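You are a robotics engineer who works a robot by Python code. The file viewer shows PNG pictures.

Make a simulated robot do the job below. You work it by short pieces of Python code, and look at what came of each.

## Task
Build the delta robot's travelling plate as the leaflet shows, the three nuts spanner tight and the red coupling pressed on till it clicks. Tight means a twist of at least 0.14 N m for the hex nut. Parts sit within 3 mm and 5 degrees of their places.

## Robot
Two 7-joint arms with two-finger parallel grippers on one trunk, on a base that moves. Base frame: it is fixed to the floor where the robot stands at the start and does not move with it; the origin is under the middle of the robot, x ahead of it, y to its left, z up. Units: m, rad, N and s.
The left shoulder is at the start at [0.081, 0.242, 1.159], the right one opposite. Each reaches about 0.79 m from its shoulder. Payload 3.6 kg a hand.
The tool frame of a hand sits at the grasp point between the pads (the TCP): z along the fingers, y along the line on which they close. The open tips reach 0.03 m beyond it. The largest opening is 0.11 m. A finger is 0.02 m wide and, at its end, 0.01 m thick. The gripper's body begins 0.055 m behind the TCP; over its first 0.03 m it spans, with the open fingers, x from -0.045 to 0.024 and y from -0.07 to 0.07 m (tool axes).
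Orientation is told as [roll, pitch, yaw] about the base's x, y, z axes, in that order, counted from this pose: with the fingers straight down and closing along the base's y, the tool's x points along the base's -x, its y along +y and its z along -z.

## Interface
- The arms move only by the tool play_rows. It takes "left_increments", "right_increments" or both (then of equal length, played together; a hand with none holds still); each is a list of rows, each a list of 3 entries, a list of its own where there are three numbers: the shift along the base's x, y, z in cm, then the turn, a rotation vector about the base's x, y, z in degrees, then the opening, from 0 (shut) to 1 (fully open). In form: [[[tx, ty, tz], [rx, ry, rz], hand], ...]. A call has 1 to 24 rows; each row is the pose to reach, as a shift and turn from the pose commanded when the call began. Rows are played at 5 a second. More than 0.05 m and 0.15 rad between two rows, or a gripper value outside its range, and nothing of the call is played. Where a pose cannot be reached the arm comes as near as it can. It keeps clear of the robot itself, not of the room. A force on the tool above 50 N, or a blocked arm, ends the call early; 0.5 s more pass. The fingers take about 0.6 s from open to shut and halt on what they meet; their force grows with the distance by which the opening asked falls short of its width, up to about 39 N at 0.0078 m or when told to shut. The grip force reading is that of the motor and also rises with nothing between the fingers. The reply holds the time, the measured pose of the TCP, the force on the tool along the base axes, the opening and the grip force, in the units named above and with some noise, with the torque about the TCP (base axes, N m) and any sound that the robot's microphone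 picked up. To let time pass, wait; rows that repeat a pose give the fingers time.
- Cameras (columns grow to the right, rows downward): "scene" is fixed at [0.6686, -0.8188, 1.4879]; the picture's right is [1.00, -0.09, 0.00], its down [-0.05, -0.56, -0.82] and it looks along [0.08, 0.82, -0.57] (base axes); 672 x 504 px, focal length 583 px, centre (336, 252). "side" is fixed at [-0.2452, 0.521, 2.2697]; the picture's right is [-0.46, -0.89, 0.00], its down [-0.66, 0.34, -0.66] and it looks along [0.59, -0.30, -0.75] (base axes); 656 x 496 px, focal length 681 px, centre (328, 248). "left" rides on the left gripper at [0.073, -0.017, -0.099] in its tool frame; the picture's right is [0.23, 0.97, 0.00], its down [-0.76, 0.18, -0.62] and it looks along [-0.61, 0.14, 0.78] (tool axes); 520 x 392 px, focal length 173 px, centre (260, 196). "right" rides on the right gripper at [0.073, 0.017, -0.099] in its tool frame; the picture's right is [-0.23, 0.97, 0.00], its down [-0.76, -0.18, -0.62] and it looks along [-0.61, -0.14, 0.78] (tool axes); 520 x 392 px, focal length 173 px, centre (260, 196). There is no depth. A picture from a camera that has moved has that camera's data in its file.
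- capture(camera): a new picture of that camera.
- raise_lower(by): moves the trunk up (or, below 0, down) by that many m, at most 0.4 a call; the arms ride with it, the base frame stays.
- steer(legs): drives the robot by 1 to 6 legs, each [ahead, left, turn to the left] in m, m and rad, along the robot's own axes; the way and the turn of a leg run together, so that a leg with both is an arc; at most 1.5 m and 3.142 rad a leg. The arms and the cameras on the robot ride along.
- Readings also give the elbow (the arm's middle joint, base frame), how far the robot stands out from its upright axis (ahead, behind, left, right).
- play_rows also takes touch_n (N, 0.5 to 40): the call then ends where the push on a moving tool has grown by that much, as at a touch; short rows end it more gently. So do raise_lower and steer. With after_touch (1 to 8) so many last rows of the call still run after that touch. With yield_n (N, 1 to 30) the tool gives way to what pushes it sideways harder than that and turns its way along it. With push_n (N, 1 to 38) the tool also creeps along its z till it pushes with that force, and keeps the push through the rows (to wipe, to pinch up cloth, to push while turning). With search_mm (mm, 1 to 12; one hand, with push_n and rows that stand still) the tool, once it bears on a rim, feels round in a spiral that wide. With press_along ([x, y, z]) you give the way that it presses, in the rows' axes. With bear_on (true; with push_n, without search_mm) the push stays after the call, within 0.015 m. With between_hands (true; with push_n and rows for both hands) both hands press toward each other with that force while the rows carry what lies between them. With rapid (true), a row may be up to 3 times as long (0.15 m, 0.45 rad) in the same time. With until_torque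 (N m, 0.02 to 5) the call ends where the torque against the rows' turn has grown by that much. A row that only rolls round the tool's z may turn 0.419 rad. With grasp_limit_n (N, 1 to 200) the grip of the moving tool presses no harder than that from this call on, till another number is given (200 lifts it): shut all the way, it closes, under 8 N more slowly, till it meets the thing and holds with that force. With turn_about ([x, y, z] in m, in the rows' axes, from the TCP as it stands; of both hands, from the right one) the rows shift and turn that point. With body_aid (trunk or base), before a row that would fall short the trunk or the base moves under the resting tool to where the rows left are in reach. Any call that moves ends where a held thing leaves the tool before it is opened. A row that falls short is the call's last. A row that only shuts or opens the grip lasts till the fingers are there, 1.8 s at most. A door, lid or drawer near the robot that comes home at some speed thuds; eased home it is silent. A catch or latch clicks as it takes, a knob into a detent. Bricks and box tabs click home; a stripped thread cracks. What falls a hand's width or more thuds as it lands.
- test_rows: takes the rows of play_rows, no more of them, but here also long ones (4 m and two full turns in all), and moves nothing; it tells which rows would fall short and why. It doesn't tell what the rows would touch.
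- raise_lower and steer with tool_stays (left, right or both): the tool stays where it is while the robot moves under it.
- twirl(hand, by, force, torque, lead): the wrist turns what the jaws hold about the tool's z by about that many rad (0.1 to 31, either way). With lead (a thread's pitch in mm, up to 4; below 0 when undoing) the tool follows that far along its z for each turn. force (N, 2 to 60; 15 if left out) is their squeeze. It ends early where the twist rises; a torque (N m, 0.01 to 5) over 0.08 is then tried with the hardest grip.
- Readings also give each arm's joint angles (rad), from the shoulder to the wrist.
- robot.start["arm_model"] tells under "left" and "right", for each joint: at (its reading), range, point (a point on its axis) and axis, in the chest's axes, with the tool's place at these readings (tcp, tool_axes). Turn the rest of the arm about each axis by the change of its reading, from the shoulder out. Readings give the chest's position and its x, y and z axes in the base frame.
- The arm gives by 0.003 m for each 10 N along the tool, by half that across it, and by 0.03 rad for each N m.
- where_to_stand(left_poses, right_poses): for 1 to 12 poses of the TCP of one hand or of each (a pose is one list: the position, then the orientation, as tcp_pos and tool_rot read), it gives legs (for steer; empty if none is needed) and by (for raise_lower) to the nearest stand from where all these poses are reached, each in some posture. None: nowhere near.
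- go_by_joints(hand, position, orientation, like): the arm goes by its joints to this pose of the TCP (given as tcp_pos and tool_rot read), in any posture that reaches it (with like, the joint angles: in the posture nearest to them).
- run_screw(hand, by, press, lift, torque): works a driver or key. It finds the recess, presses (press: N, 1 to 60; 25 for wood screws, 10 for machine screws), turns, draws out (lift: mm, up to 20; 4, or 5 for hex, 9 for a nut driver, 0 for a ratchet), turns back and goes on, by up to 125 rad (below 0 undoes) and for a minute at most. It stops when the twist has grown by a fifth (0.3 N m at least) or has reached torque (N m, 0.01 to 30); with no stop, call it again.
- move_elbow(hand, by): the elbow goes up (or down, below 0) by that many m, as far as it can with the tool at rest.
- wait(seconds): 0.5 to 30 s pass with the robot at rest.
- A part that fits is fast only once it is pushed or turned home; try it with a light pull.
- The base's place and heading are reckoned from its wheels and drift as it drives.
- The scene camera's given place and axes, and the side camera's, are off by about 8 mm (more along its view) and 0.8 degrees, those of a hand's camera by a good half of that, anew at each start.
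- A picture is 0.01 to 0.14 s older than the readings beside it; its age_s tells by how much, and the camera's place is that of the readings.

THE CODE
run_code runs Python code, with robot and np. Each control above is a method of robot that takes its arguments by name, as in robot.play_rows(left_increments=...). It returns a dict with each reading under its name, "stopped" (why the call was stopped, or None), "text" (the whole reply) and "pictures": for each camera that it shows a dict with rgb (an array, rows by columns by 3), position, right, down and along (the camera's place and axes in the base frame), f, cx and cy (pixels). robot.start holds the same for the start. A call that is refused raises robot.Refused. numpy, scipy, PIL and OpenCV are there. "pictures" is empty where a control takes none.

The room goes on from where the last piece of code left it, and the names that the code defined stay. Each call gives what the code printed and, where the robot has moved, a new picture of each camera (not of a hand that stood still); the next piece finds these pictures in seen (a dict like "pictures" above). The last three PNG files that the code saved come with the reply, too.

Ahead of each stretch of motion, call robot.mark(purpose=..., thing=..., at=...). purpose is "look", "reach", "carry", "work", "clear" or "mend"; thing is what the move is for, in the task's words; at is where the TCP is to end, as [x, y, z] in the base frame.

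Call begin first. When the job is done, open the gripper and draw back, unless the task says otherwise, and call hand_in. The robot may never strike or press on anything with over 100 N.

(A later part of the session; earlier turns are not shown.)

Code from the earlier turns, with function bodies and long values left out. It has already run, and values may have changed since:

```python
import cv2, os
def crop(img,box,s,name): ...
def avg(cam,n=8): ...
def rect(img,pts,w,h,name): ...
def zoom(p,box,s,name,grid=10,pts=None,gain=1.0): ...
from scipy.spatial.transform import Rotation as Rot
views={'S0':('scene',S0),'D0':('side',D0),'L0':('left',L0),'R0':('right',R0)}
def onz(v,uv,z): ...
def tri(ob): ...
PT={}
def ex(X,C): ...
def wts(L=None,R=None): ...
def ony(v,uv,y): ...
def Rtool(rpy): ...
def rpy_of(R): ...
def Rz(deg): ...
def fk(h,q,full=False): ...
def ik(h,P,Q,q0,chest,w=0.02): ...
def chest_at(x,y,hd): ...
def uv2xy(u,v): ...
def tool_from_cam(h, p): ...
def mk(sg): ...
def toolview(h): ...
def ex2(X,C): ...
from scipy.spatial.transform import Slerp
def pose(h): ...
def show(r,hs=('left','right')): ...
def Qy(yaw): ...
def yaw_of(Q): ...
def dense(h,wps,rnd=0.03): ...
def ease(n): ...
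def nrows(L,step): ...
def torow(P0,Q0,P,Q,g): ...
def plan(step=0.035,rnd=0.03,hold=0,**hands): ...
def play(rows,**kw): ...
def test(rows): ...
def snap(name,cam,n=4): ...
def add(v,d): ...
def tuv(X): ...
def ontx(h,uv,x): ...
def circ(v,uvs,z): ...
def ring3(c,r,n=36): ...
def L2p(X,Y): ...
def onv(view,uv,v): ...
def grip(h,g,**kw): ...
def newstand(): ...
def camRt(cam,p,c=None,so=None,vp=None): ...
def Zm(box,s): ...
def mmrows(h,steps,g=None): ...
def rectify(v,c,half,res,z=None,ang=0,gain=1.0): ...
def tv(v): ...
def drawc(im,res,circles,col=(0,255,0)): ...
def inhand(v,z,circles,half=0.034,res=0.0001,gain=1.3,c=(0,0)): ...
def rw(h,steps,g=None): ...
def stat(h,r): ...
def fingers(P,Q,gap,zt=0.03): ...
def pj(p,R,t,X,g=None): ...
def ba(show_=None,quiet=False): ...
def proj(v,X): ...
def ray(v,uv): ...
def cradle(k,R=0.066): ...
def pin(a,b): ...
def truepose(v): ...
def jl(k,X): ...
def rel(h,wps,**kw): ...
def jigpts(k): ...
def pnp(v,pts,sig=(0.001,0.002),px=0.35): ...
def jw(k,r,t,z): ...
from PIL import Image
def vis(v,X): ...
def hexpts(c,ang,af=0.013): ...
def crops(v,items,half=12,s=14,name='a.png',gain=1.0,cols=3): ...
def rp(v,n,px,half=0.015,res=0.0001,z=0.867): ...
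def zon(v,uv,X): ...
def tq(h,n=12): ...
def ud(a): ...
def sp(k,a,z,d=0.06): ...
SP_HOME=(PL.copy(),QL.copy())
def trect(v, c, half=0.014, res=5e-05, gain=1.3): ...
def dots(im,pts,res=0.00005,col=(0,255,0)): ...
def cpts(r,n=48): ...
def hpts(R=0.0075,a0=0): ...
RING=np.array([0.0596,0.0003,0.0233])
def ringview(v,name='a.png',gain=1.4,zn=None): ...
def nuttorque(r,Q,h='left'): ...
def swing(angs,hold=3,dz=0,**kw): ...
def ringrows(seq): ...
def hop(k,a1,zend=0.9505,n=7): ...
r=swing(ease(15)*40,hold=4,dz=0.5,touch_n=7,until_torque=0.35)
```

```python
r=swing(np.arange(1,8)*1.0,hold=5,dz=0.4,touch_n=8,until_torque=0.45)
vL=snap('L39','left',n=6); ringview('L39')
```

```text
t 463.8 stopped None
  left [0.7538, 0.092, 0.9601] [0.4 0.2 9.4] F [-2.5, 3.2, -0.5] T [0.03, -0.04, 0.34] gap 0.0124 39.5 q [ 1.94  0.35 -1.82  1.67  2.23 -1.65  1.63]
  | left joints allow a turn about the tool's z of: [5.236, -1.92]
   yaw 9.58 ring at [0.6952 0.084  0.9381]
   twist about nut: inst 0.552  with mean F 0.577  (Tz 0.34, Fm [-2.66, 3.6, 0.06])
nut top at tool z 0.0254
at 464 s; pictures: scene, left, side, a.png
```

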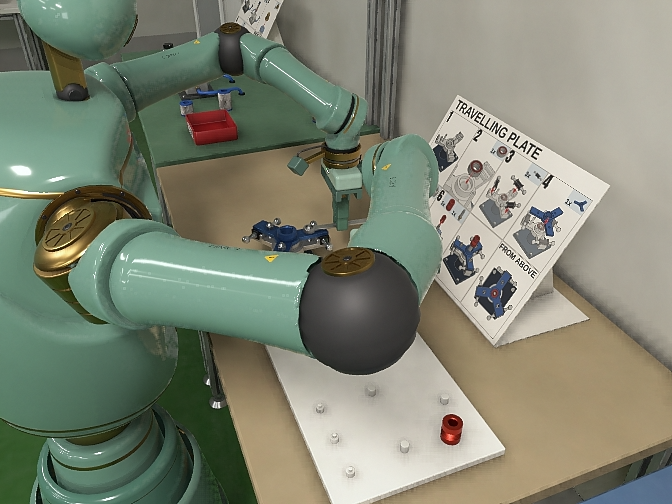

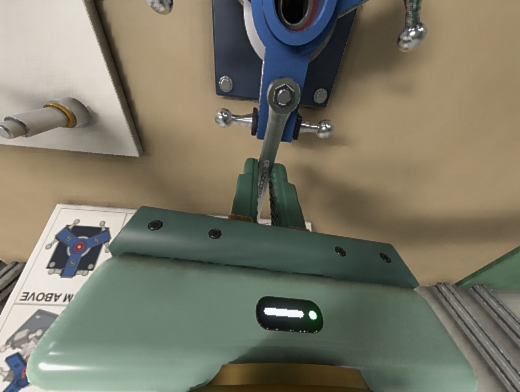

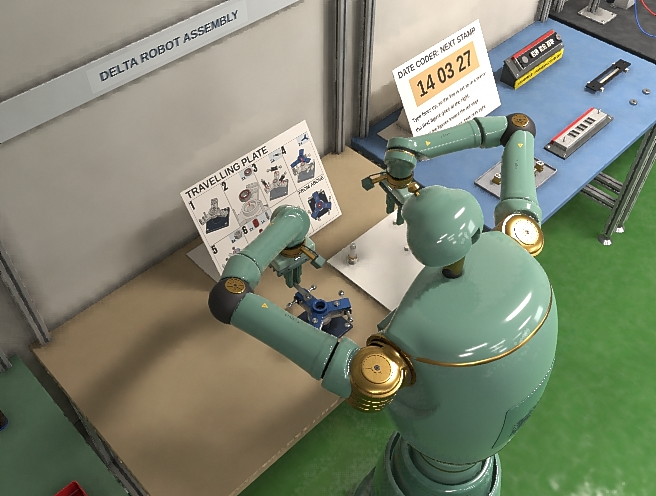

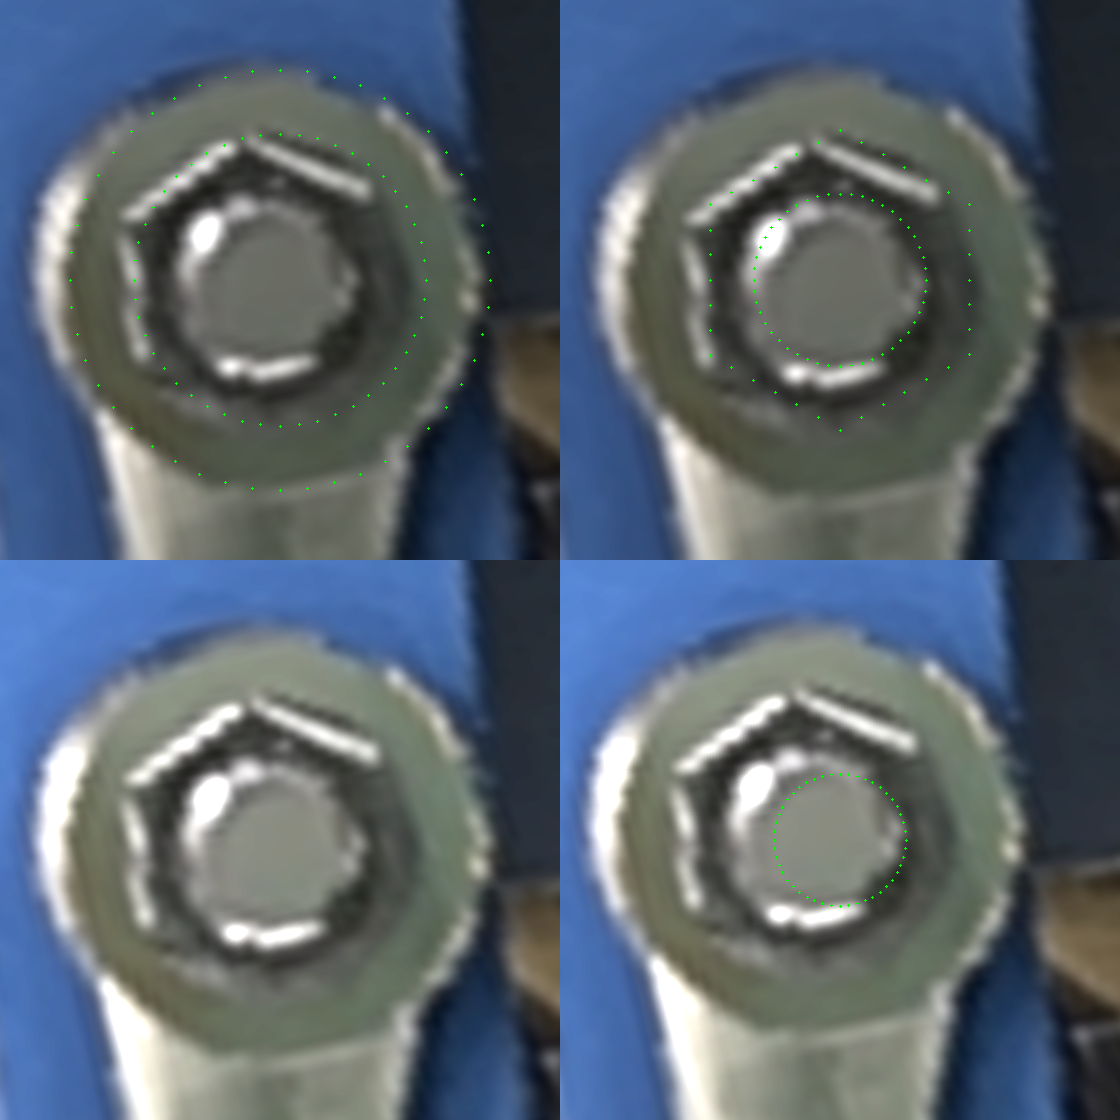

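```python
def hop(k,a1,zend=0.9505,n=7,back=4.5,X0=None):
    P0,Q0=pose('left'); X0=P0+Q0@RING; a0=yaw_of(Q0)
    seq=[(X0,a0+back*0.45),(X0+[0,0,0.0005],a0+back*0.9),(X0+[0,0,0.004],a0+back),(X0+[0,0,0.011],a0+back),(X0+[0,0,0.019],a0+back)]
    X1=PT['s%d'%k]*[1,1,0]+[0,0,0.957]; Xa=X0+[0,0,0.019]
    for f in ease(n):
        seq.append((Xa+(X1-Xa)*f+[0,0,0.007*np.sin(np.pi*f)],a0+back+(a1-a0-back)*f))
    seq+=[(X1*[1,1,0]+[0,0,(0.957+zend)/2],a1),(X1*[1,1,0]+[0,0,zend],a1)]
    return ringrows(seq)
rows=hop(2,-22.4,back=5.5,n=8); t=test(rows)
if 'every row' in t:
    robot.mark(purpose='carry',thing='spanner',at=list(sp(2,-22.4,0.974)))
    r=play(rows)
    vL=snap('L40','left',n=6); print(pose('left')); ringview('L40')
```

```text
15 rows: every row is in reach
t 467.2 stopped None
  left [0.6977, 0.0026, 0.9731] [ -0.2   0.3 -23.2] F [-0.1, 0.5, -1.2] T [-0.01, 0.04, 0.01] gap 0.0121 39.4 q [ 1.92  0.21 -1.73  1.83  2.23 -1.7   1.4 ]
  | left joints allow a turn about the tool's z of: [5.061, -2.443]
(array([0.6969, 0.0035, 0.9738]), array([[-0.9208,  0.39  , -0.009 ],
       [ 0.39  ,  0.9208, -0.0022],
       [ 0.0075, -0.0056, -1.    ]]))
nut top at tool z 0.0378
at 467 s; pictures: scene, left, side, a.png
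```

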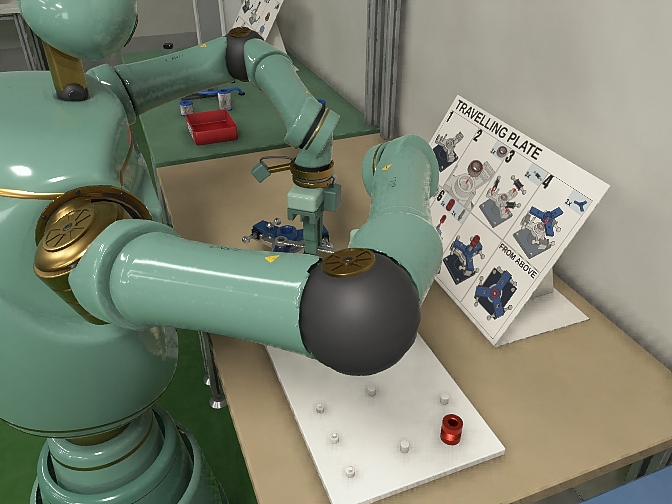

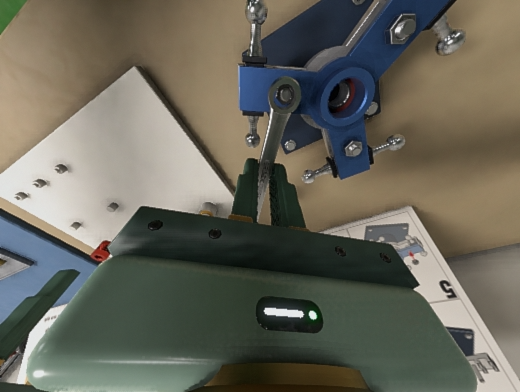

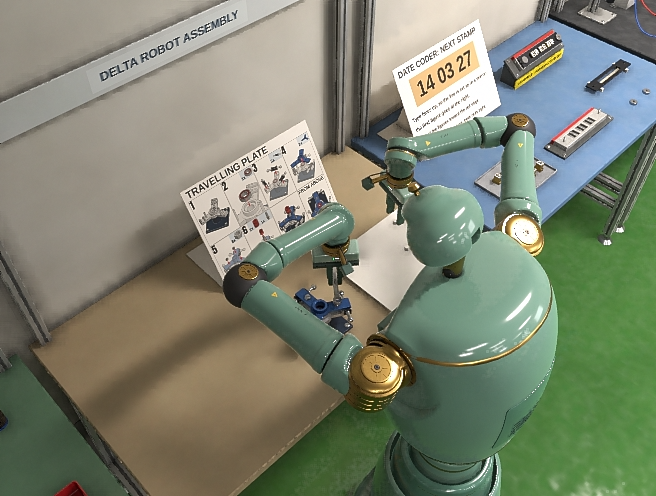

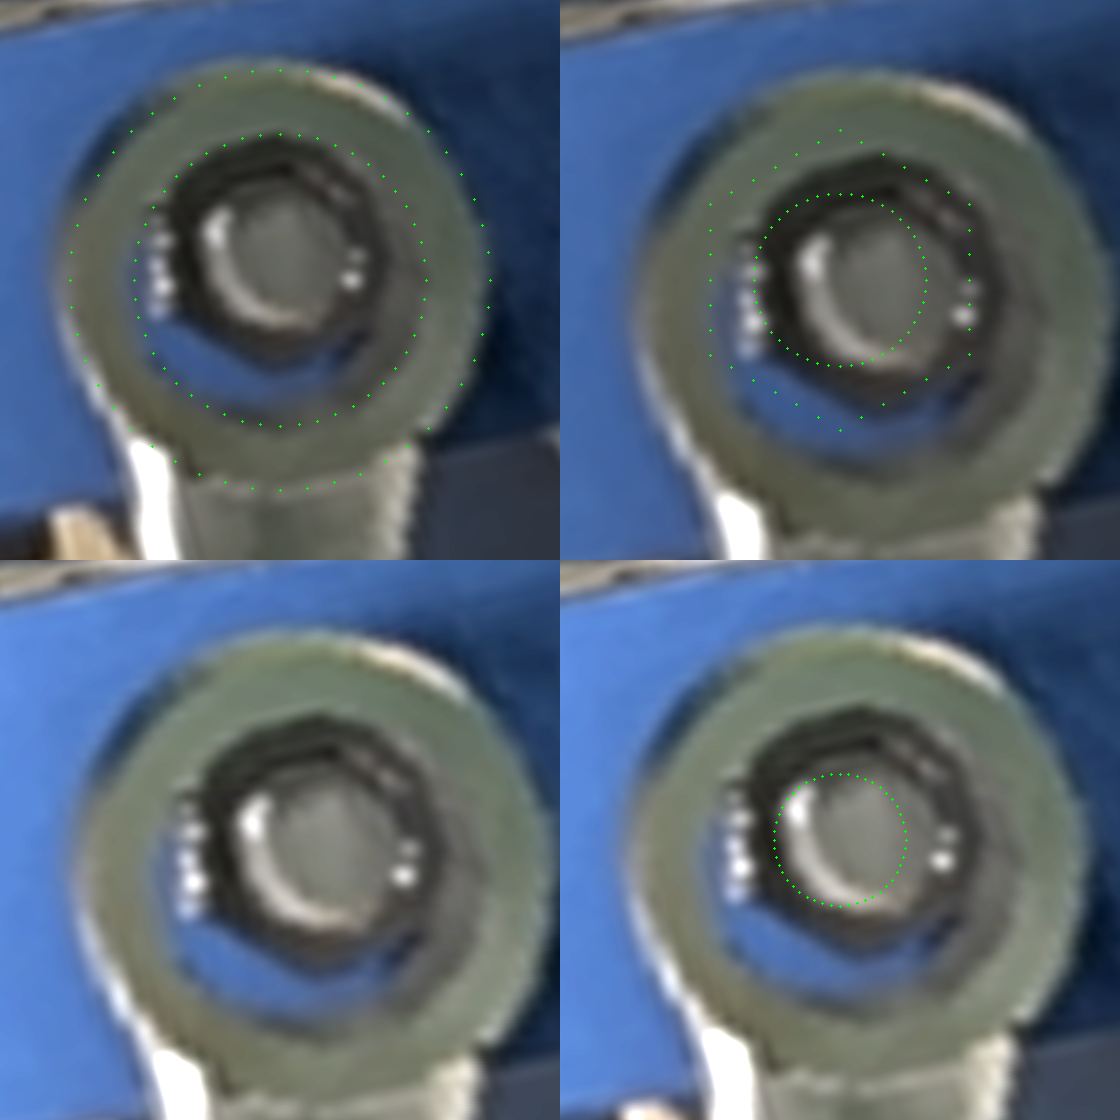

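```python
RING=np.array([0.0597,0.0,0.0233])
r=play(rw('left',[(0.45,1.5,-2),(0.6,2.1,-5),(0.6,2.1,-6.7)]))
vL=snap('L41','left',n=6); print(pose('left')); ringview('L41')
```

```text
t 468.1 stopped None
  left [0.6983, 0.0061, 0.9659] [ -0.4   0.6 -23. ] F [-1.2, -0.7, -0.9] T [0.02, 0.02, 0.01] gap 0.0121 39.5 q [ 1.91  0.21 -1.74  1.83  2.22 -1.69  1.39]
  | left joints allow a turn about the tool's z of: [5.061, -2.443]
(array([0.6991, 0.0059, 0.9654]), array([[-0.9208,  0.3899, -0.01  ],
       [ 0.39  ,  0.9208, -0.0025],
       [ 0.0082, -0.0062, -0.9999]]))
nut top at tool z 0.0294
at 468 s; pictures: scene, left, side, a.png
```

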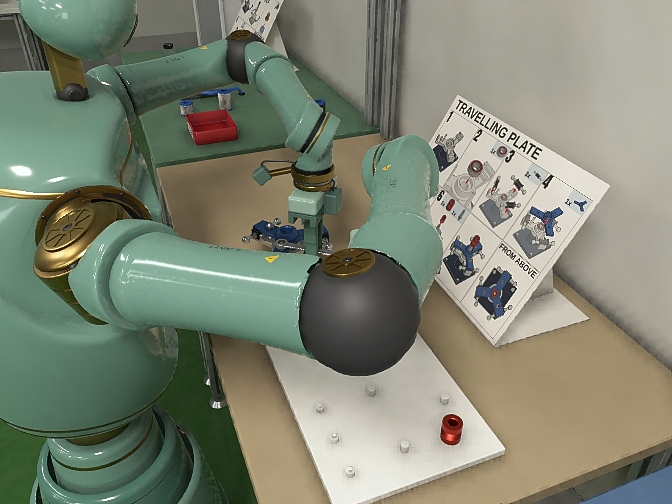

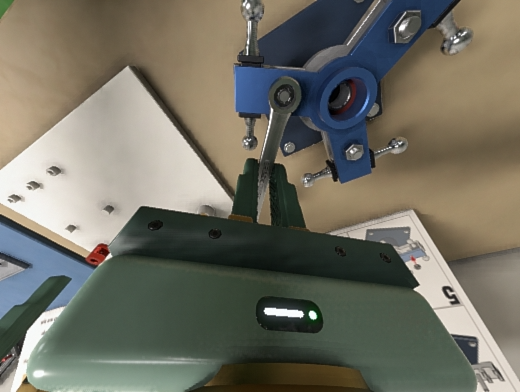

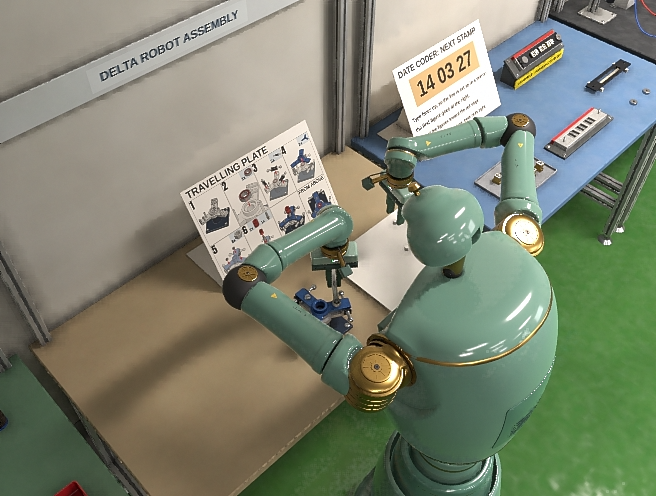

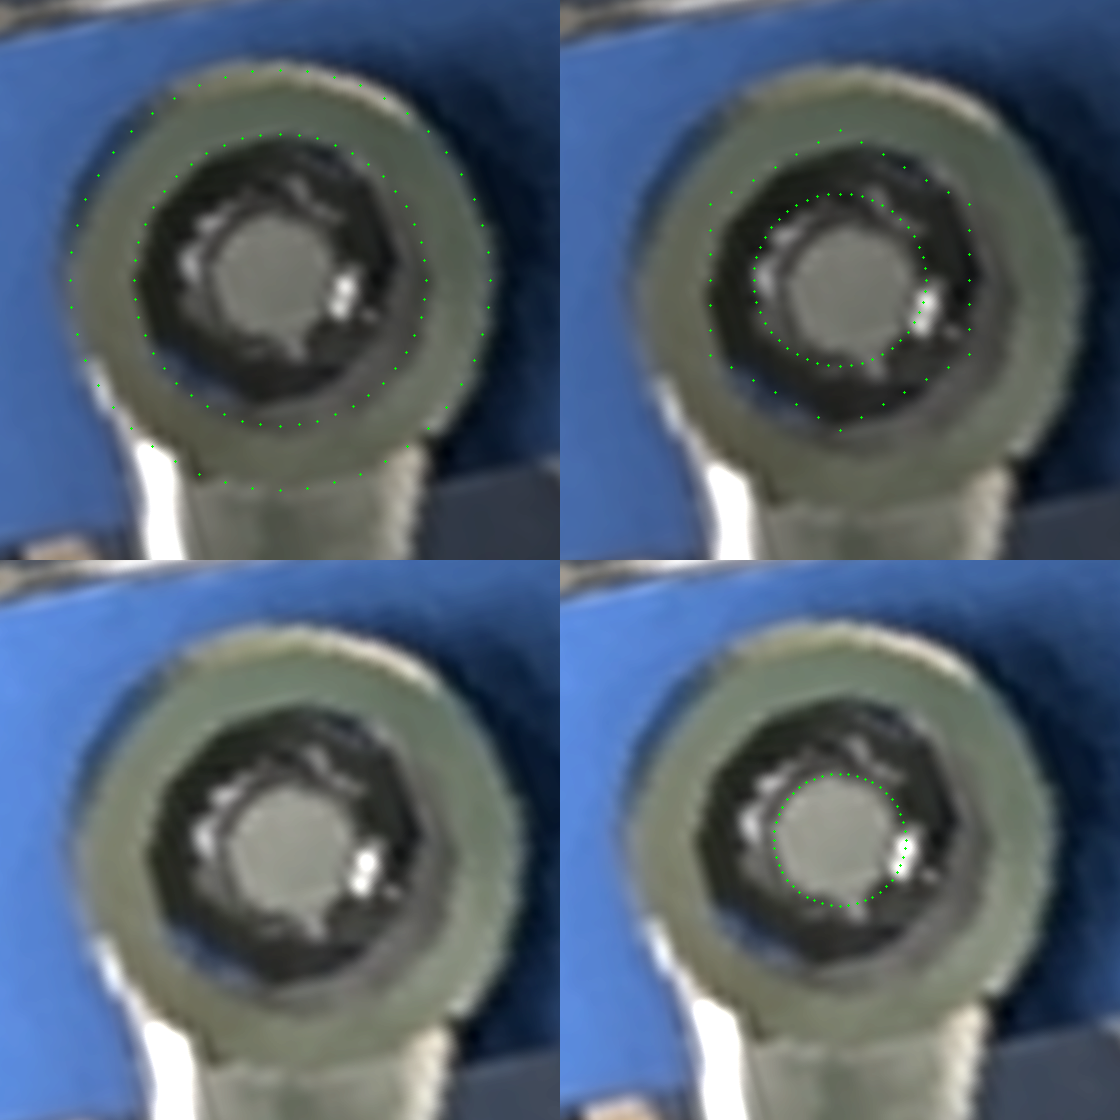

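```python
robot.mark(purpose='work',thing='spanner',at=list(sp(2,-22.4,0.9605)))
r=play(rw('left',[(0,0,0)]*6),push_n=3); print(r.get('left_mean force'))
vL=snap('L42','left',n=6); print(pose('left')); ringview('L42')
P,Q=pose('left'); X0=P+Q@RING
test(ringrows([(X0,a) for a in (-40,-60,-80,-95)]))
```

```text
t 469.6 stopped None
  left [0.6992, 0.004, 0.9604] [ -0.3   0.7 -23. ] F [-1.2, -0.4, 1.0] T [0.06, 0.13, 0.04] gap 0.0121 39.3 q [ 1.9   0.21 -1.74  1.83  2.2  -1.68  1.39]
  | left joints allow a turn about the tool's z of: [5.061, -2.443]
[-1.5, -0.54, -0.21]
(array([0.6979, 0.0058, 0.9602]), array([[-0.9213,  0.3886, -0.0122],
       [ 0.3886,  0.9214, -0.0002],
       [ 0.0111, -0.0049, -0.9999]]))
nut top at tool z 0.0242
4 rows: every row is in reach
at 470 s; pictures: scene, left, side, a.png
```

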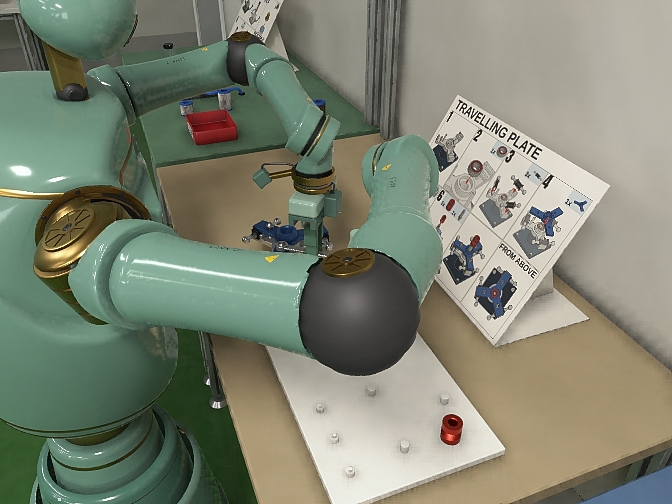

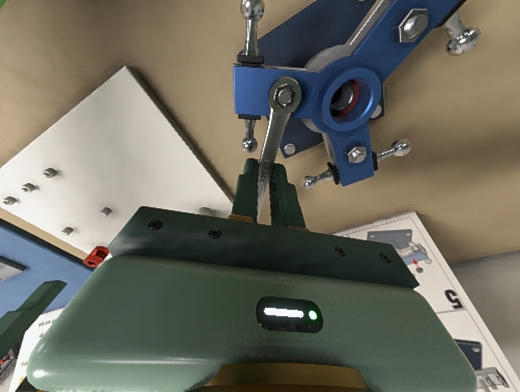

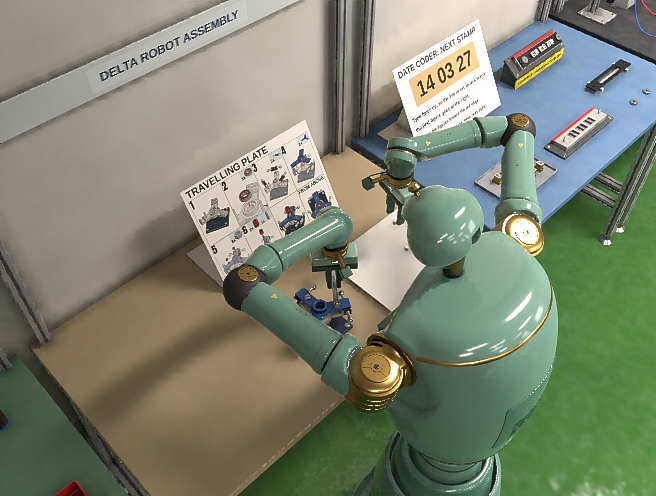

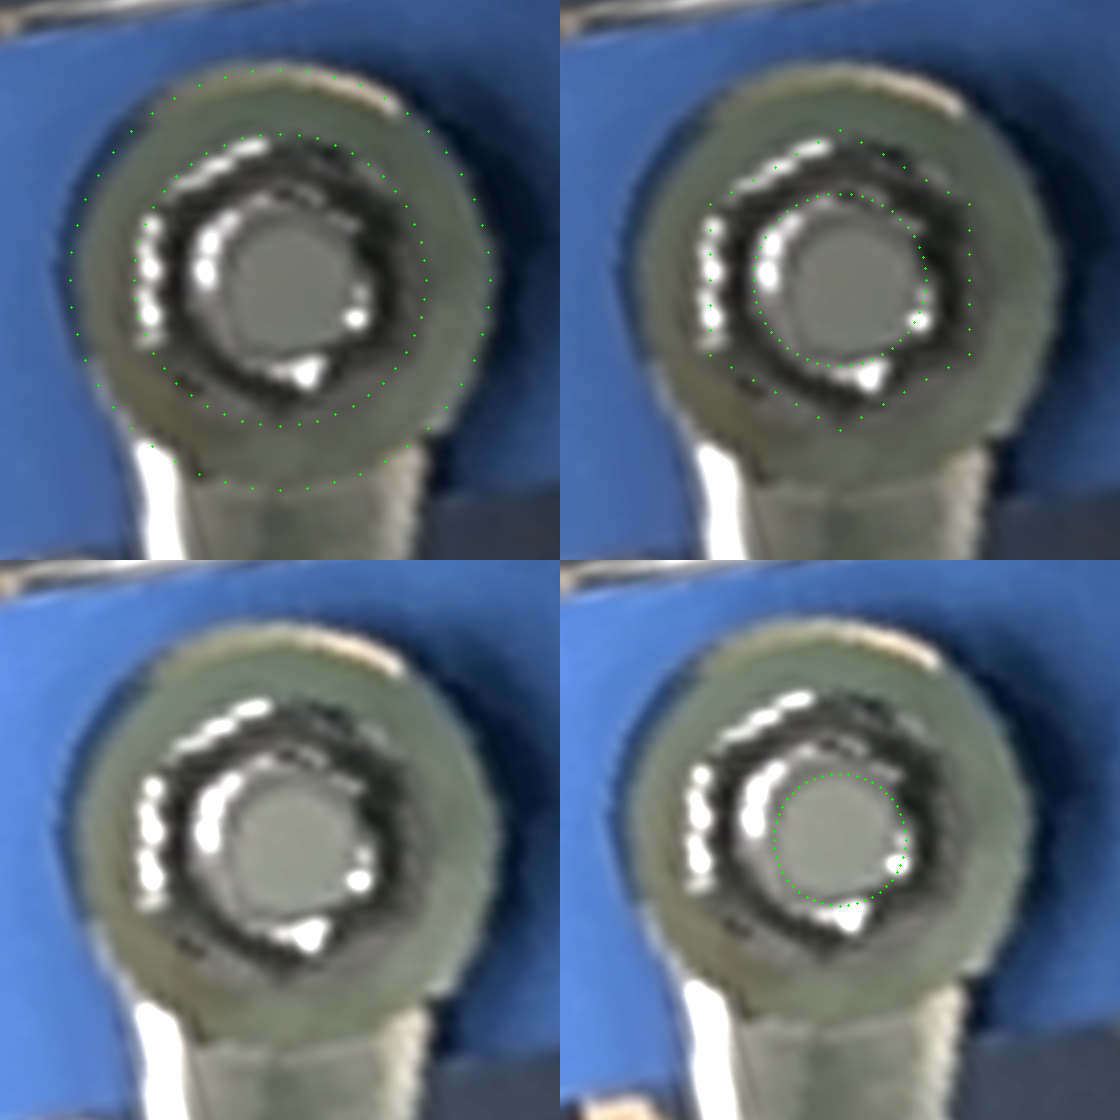

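```python
robot.mark(purpose='work',thing='nut',at=list(sp(2,-78,0.9605)))
r=swing(ease(19)*55,hold=4,dz=0.5,touch_n=8,until_torque=0.35)
vL=snap('L43','left',n=6); ringview('L43')
```

```text
t 473.9 stopped stopped in row 10 (left hand): the torque grew by the amount asked; the commanded pose is now the measured one
  left [0.6822, -0.0181, 0.9622] [  0.    0.3 -49.7] F [1.4, 0.0, -1.1] T [-0.06, -0.04, 0.02] gap 0.0123 39.0 q [ 1.85  0.17 -1.68  1.87  2.18 -1.75  1.05]
  | left joints allow a turn about the tool's z of: [4.712, -2.793]
  | stopped in row 10 (left hand): the torque grew by the amount asked; the commanded pose is now the measured one
   yaw -49.5 ring at [0.6437 0.0296 0.9375]
   twist about nut: inst 0.084  with mean F 0.084  (Tz 0.02, Fm [1.4, 0.0, -1.1])
nut top at tool z 0.0246
at 474 s; pictures: scene, left, side, a.png
```

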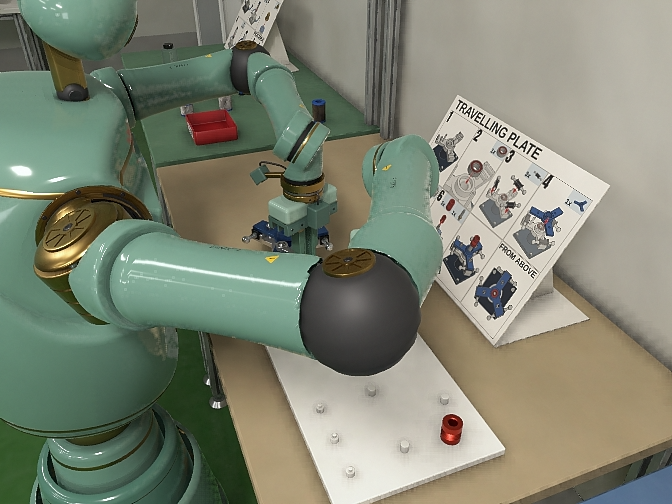

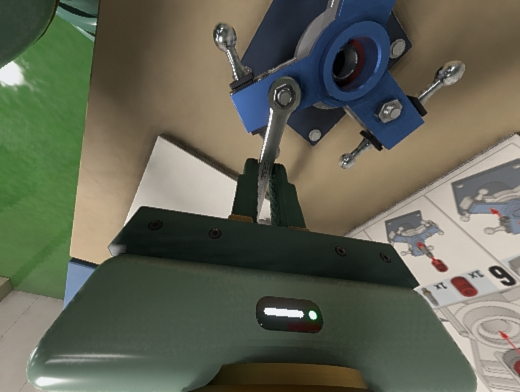

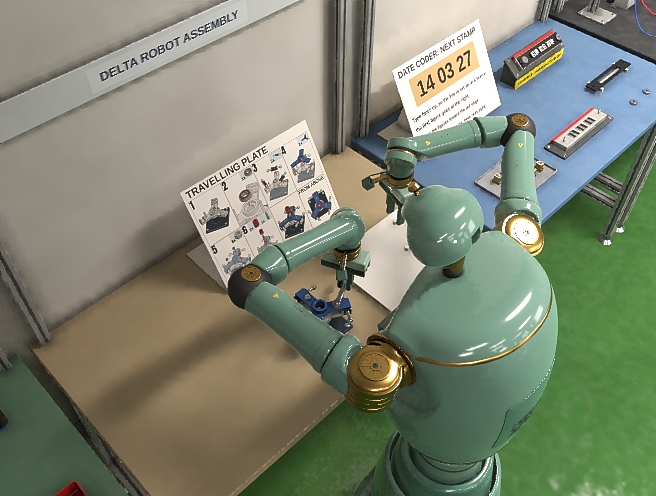

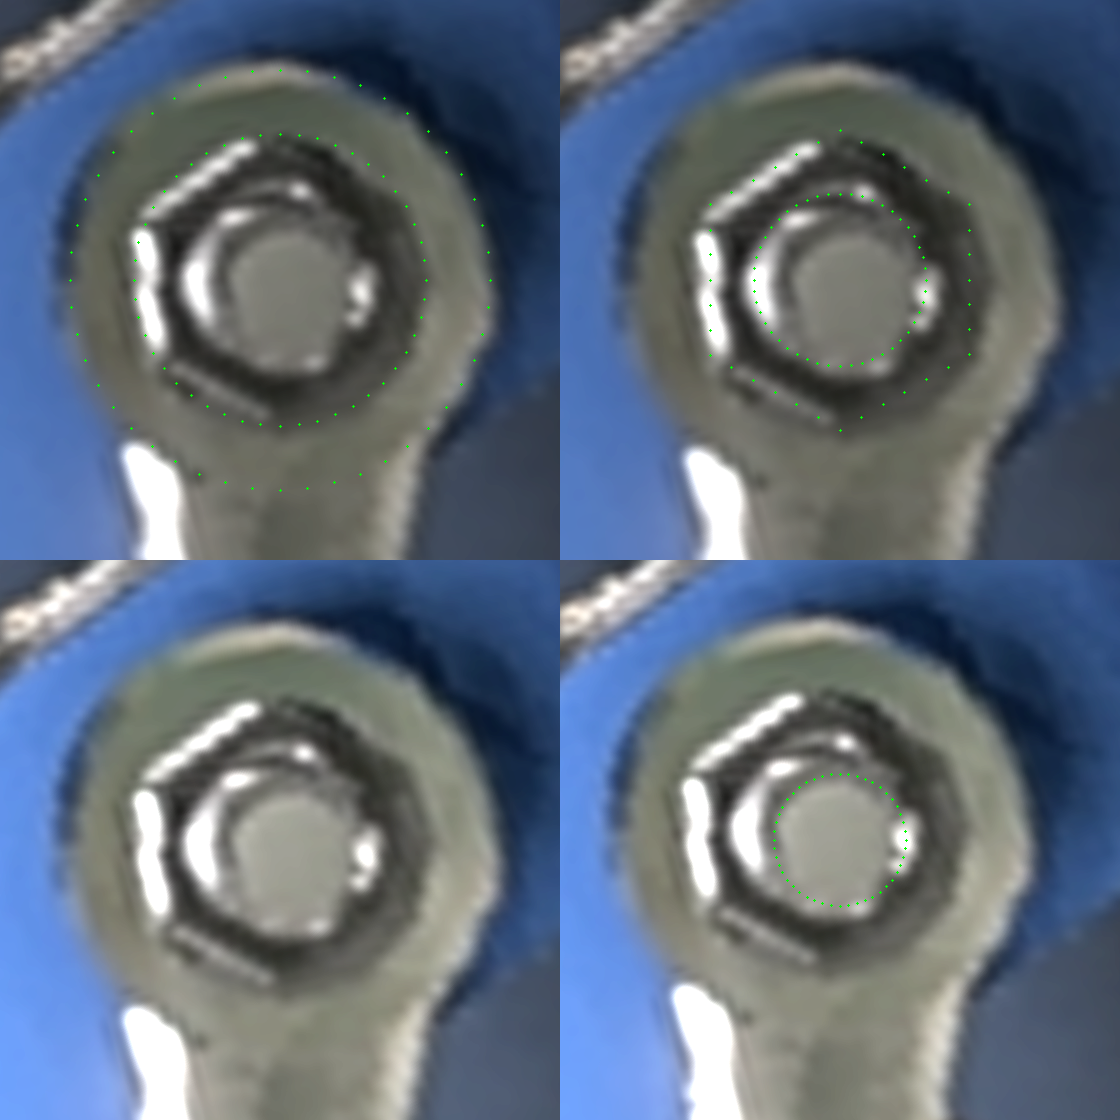

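```python
r=swing(np.arange(1,6)*1.0,hold=5,dz=-0.3,touch_n=8,until_torque=0.4)
vL=snap('L44','left',n=6); ringview('L44')
```

```text
t 475.0 stopped stopped in row 3 (left hand): the torque grew by the amount asked; the commanded pose is now the measured one
  left [0.6813, -0.0174, 0.9618] [  0.2  -0.1 -51. ] F [2.0, 0.5, -0.8] T [0.01, -0.04, 0.14] gap 0.0123 39.0 q [ 1.85  0.17 -1.68  1.88  2.17 -1.75  1.04]
  | left joints allow a turn about the tool's z of: [4.712, -2.793]
  | stopped in row 3 (left hand): the torque grew by the amount asked; the commanded pose is now the measured one
   yaw -50.78 ring at [0.6435 0.0293 0.9385]
   twist about nut: inst 0.251  with mean F 0.251  (Tz 0.14, Fm [2.0, 0.5, -0.8])
nut top at tool z 0.026
at 475 s; pictures: scene, side, a.png
```

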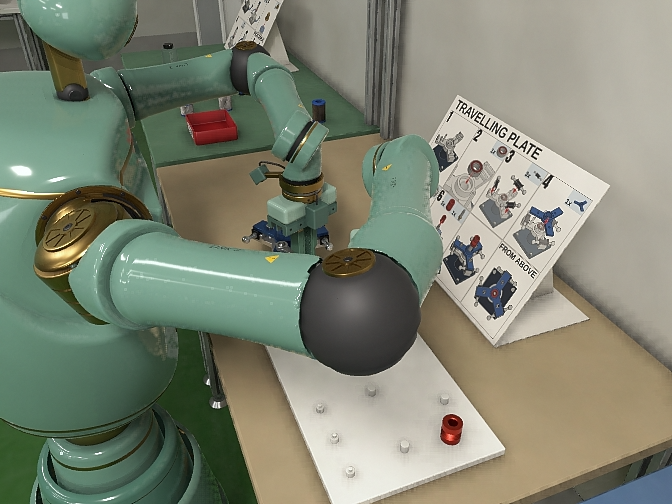

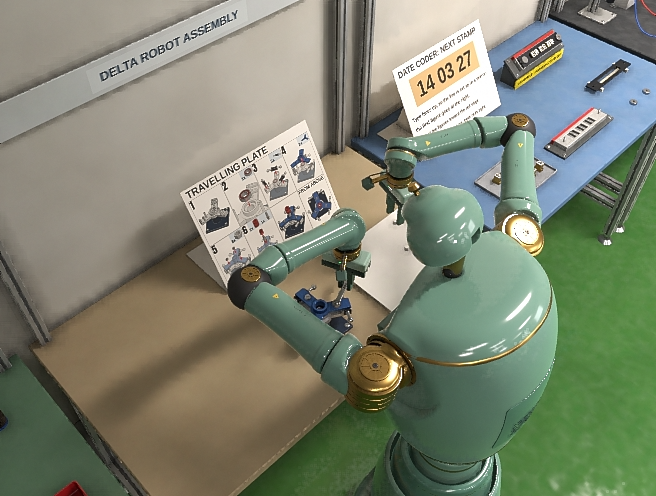

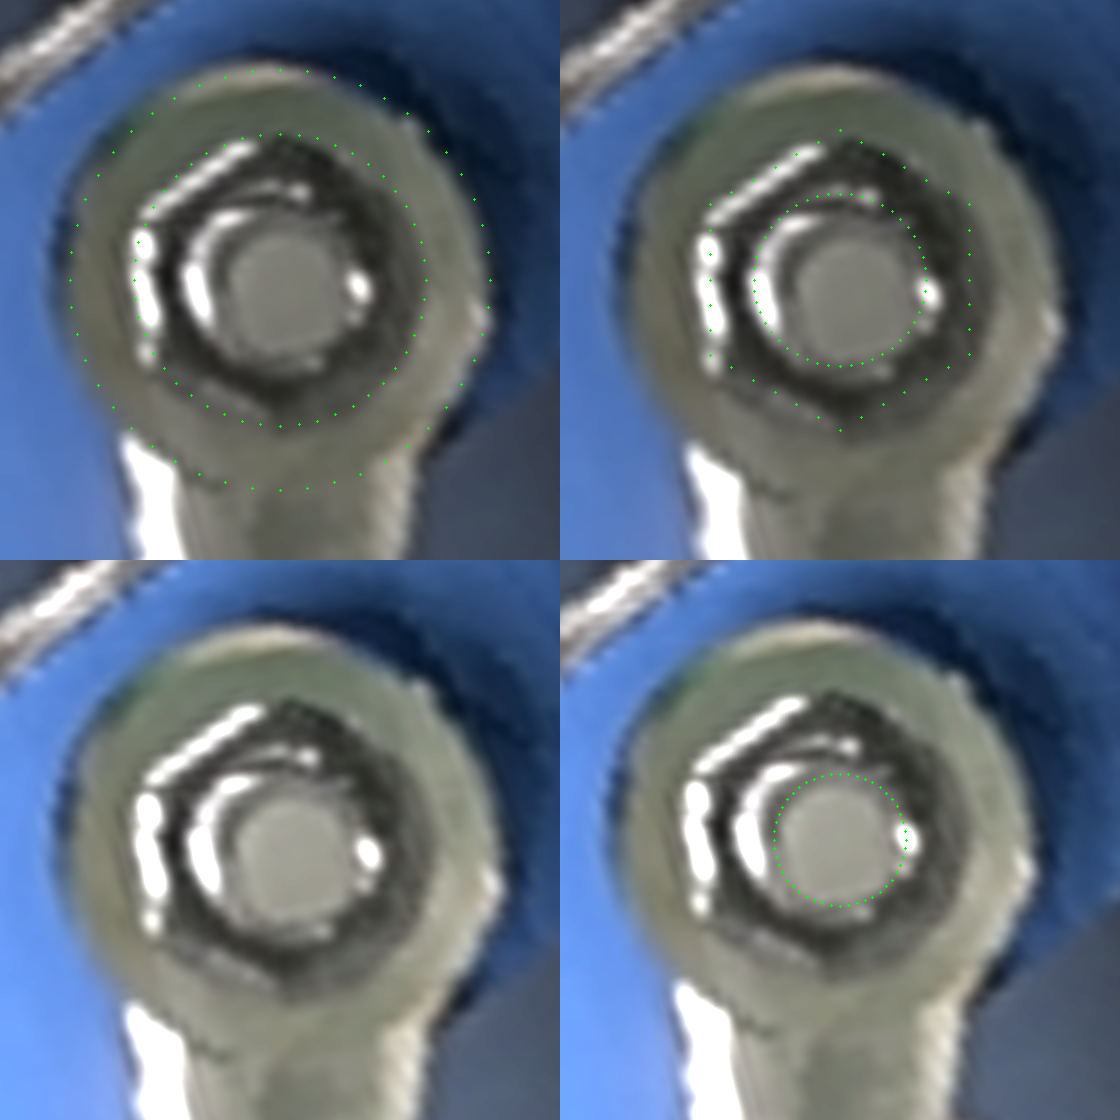

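```python
def sideview(v,X,z0,z1,half=0.022,res=0.0001,gain=1.2):
    R,t=camRt(*views[v]); d=(X-t)[:2]; d/=np.linalg.norm(d); e=np.array([d[1],-d[0],0])
    a=np.arange(-half,half,res); z=np.arange(z1,z0,-res); A,Z=np.meshgrid(a,z)
    W=X*[1,1,0]+A[...,None]*e+Z[...,None]*[0,0,1]; uv=proj(v,W)
    o=cv2.remap(views[v][1]['rgb'],uv[...,0].astype(np.float32),uv[...,1].astype(np.float32),cv2.INTER_CUBIC); o=np.clip(o*gain,0,255).astype(np.uint8).copy()
    for zz in np.arange(np.ceil(z0*100)/100,z1,0.01):
        y=int((z1-zz)/res); cv2.line(o,(0,y),(15,y),(255,0,0),1); cv2.putText(o,'%.2f'%zz,(17,y+4),cv2.FONT_HERSHEY_SIMPLEX,0.4,(255,0,0),1)
    for aa in np.arange(-0.015,0.016,0.005): x=int((aa+half)/res); cv2.line(o,(x,0),(x,10),(255,0,0),1)
    print(v,'elev',round(float(np.degrees(np.arctan2(t[2]-0.9,np.linalg.norm((X-t)[:2])))),1))
    return o
Image.fromarray(np.hstack([sideview(v,PT['shaft'],0.845,0.945,half=0.018,gain=g) for v,g in [('R42',1.0),('L39',1.3),('R36',1.0),('S8',1.0)]])).save('a.png')
Image.fromarray(np.hstack([sideview(v,PT['coup'],0.845,0.91,gain=g) for v,g in [('S8',1.2),('R7',1.2),('R47',1.2)]])).save('b.png')
c=[]
for v,(cam,p) in views.items():
    if cam in('left','right'):
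        uv,d=vis(v,PT['coup']); R,t=camRt(cam,p)
        if 10<uv[0]<510 and 10<uv[1]<235 and (R.T@(PT['coup']-t))[2]>0: c.append((round(float(d),3),v,np.round(uv).tolist(),round(float(np.degrees(np.arccos((t-PT['coup'])[2]/d))))))
print(sorted(c)[:10])
zoom(views['L38'][1],(0,180,220,330),6,'c.png',gain=1.3)
```

```text
R42 elev 35.2
L39 elev 39.2
R36 elev 31.0
S8 elev 39.0
S8 elev 48.6
R7 elev 42.7
R47 elev 16.4
[(0.222, 'R2', [305.0, 211.0], 46), (0.258, 'R5', [298.0, 187.0], 38), (0.281, 'R6', [246.0, 209.0], 44), (0.284, 'R30', [346.0, 234.0], 56), (0.292, 'R7', [109.0, 151.0], 46), (0.449, 'R1', [264.0, 159.0], 27), (0.595, 'L1', [67.0, 130.0], 49), (0.848, 'L0', [48.0, 209.0], 63)]
at 475 s; pictures: a.png, b.png, c.png
```

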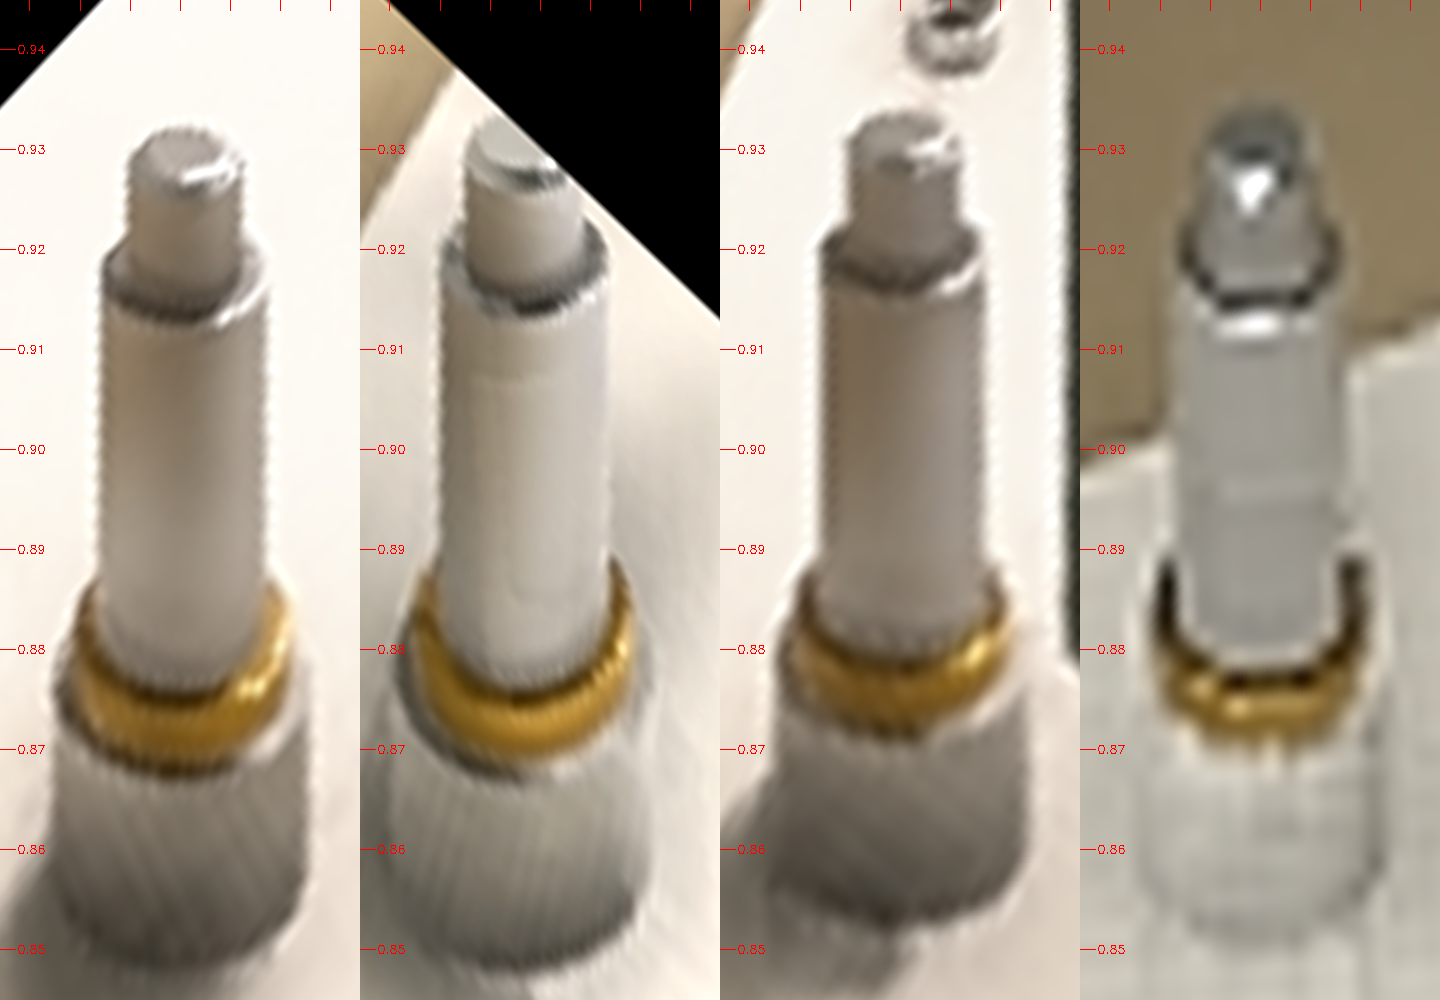

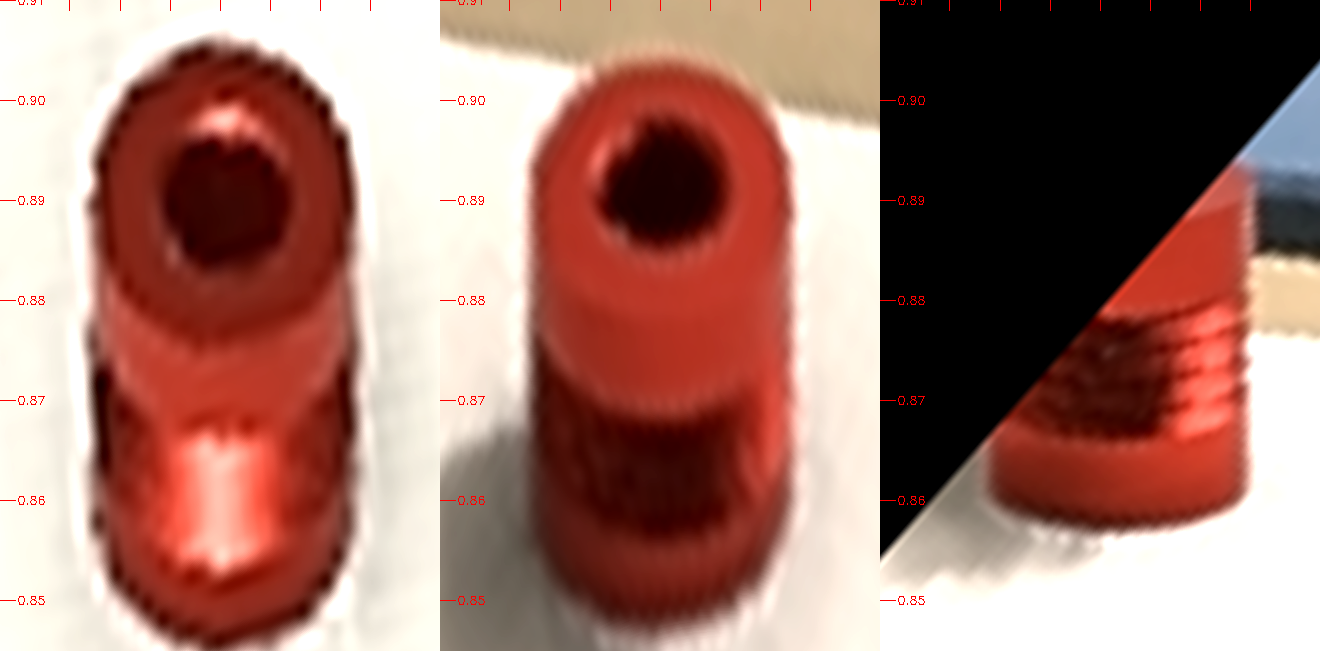

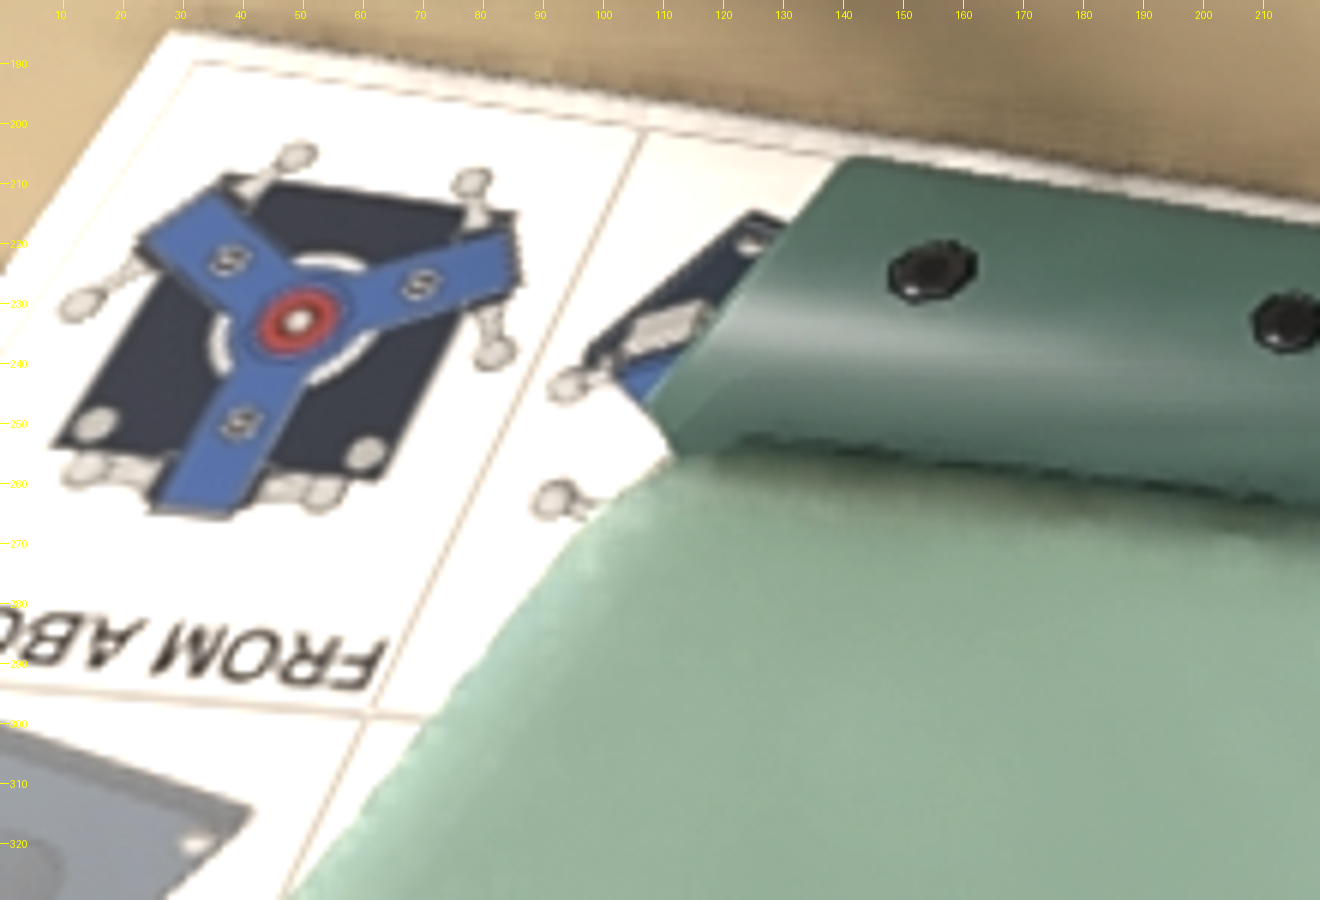

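```python
def vpath(P0,Q0,g0,wps,n,rnd=0.025):
    Ps=[P0]; Qs=[Q0]; Gs=[g0]
    for P,Q,g in wps:
        Ps.append(np.array(P,float)); Qs.append(Qs[-1] if Q is None else (Qy(Q) if np.isscalar(Q) else Q)); Gs.append(Gs[-1] if g is None else g)
    Ps=np.array(Ps); Rs=Rot.from_matrix(Qs)
    ang=np.array([(Rs[i+1]*Rs[i].inv()).magnitude() for i in range(len(wps))])
    seg=np.maximum(np.maximum(np.linalg.norm(np.diff(Ps,axis=0),axis=1),ang*0.3),1e-4)
    s=np.concatenate([[0],np.cumsum(seg)]); sl=Slerp(s,Rs); out=[]
    for f in ease(n):
        x=min(f*s[-1],s[-1]); w=min(rnd,x,s[-1]-x); xs=x+np.linspace(-w,w,9)
        out.append((np.array([np.interp(xs,s,Ps[:,k]).mean() for k in range(3)]),sl(x).as_matrix(),float(np.interp(x,s,Gs))))
    return out
PL,QL=pose('left'); PR,QR=pose('right'); X0=PL+QL@RING; a0=yaw_of(QL)
lift=[(X0+[0,0,dz]-Qy(a0+da)@RING,Qy(a0+da),0.0) for da,dz in [(2,-0.0005),(4.3,0),(5,0.004),(5,0.011),(5,0.021)]]
Ph=SP_HOME[0]
L1=lift+vpath(lift[-1][0],lift[-1][1],0,[(lift[-1][0]+[0.003,0.025,0.018],a0+18,0),([0.705,0.15,1.0],35,0),([0.74,0.27,0.995],78,0)],19)
rows={'left_increments':[torow(PL,QL,*w) for w in L1]}
for w in L1: print(np.round(w[0],3),round(yaw_of(w[1]),1),'end',np.round(w[0]+w[1]@[-0.11,0,0.03],3))
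```

```text
[ 0.683 -0.016  0.961] -48.8 end [ 0.755 -0.098  0.931]
[ 0.685 -0.014  0.962] -46.5 end [ 0.76  -0.094  0.932]
[ 0.685 -0.014  0.966] -45.8 end [ 0.762 -0.092  0.936]
[ 0.685 -0.014  0.973] -45.8 end [ 0.762 -0.092  0.943]
[ 0.685 -0.014  0.983] -45.8 end [ 0.762 -0.092  0.953]
[ 0.686 -0.008  0.987] -42.8 end [ 0.766 -0.083  0.957]
[0.687 0.003 0.995] -37.0 end [ 0.775 -0.063  0.965]
[0.689 0.018 1.   ] -29.7 end [ 0.784 -0.037  0.97 ]
[0.691 0.033 1.001] -22.4 end [ 0.792 -0.009  0.971]
[0.693 0.048 1.001] -15.0 end [0.799 0.019 0.971]
[0.694 0.063 1.001] -7.7 end [0.803 0.048 0.971]
[0.696 0.078 1.   ] -0.4 end [0.806 0.077 0.97 ]
[0.698 0.093 1.   ] 6.9 end [0.807 0.106 0.97 ]
[0.7   0.108 1.   ] 14.2 end [0.806 0.135 0.97 ]
[0.702 0.123 1.   ] 21.5 end [0.804 0.163 0.97 ]
[0.703 0.137 1.   ] 28.9 end [0.8   0.191 0.97 ]
[0.706 0.154 1.   ] 36.2 end [0.795 0.219 0.97 ]
[0.712 0.174 0.999] 43.5 end [0.792 0.249 0.969]
[0.718 0.194 0.998] 50.8 end [0.787 0.279 0.968]
[0.724 0.215 0.997] 58.1 end [0.782 0.308 0.967]
[0.73  0.235 0.996] 65.5 end [0.775 0.335 0.966]
[0.735 0.252 0.996] 71.7 end [0.769 0.357 0.966]
[0.738 0.264 0.995] 75.9 end [0.765 0.371 0.965]
[0.74  0.27  0.995] 78.0 end [0.763 0.378 0.965]
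at 475 s; pictures: none, as the robot has not moved
```

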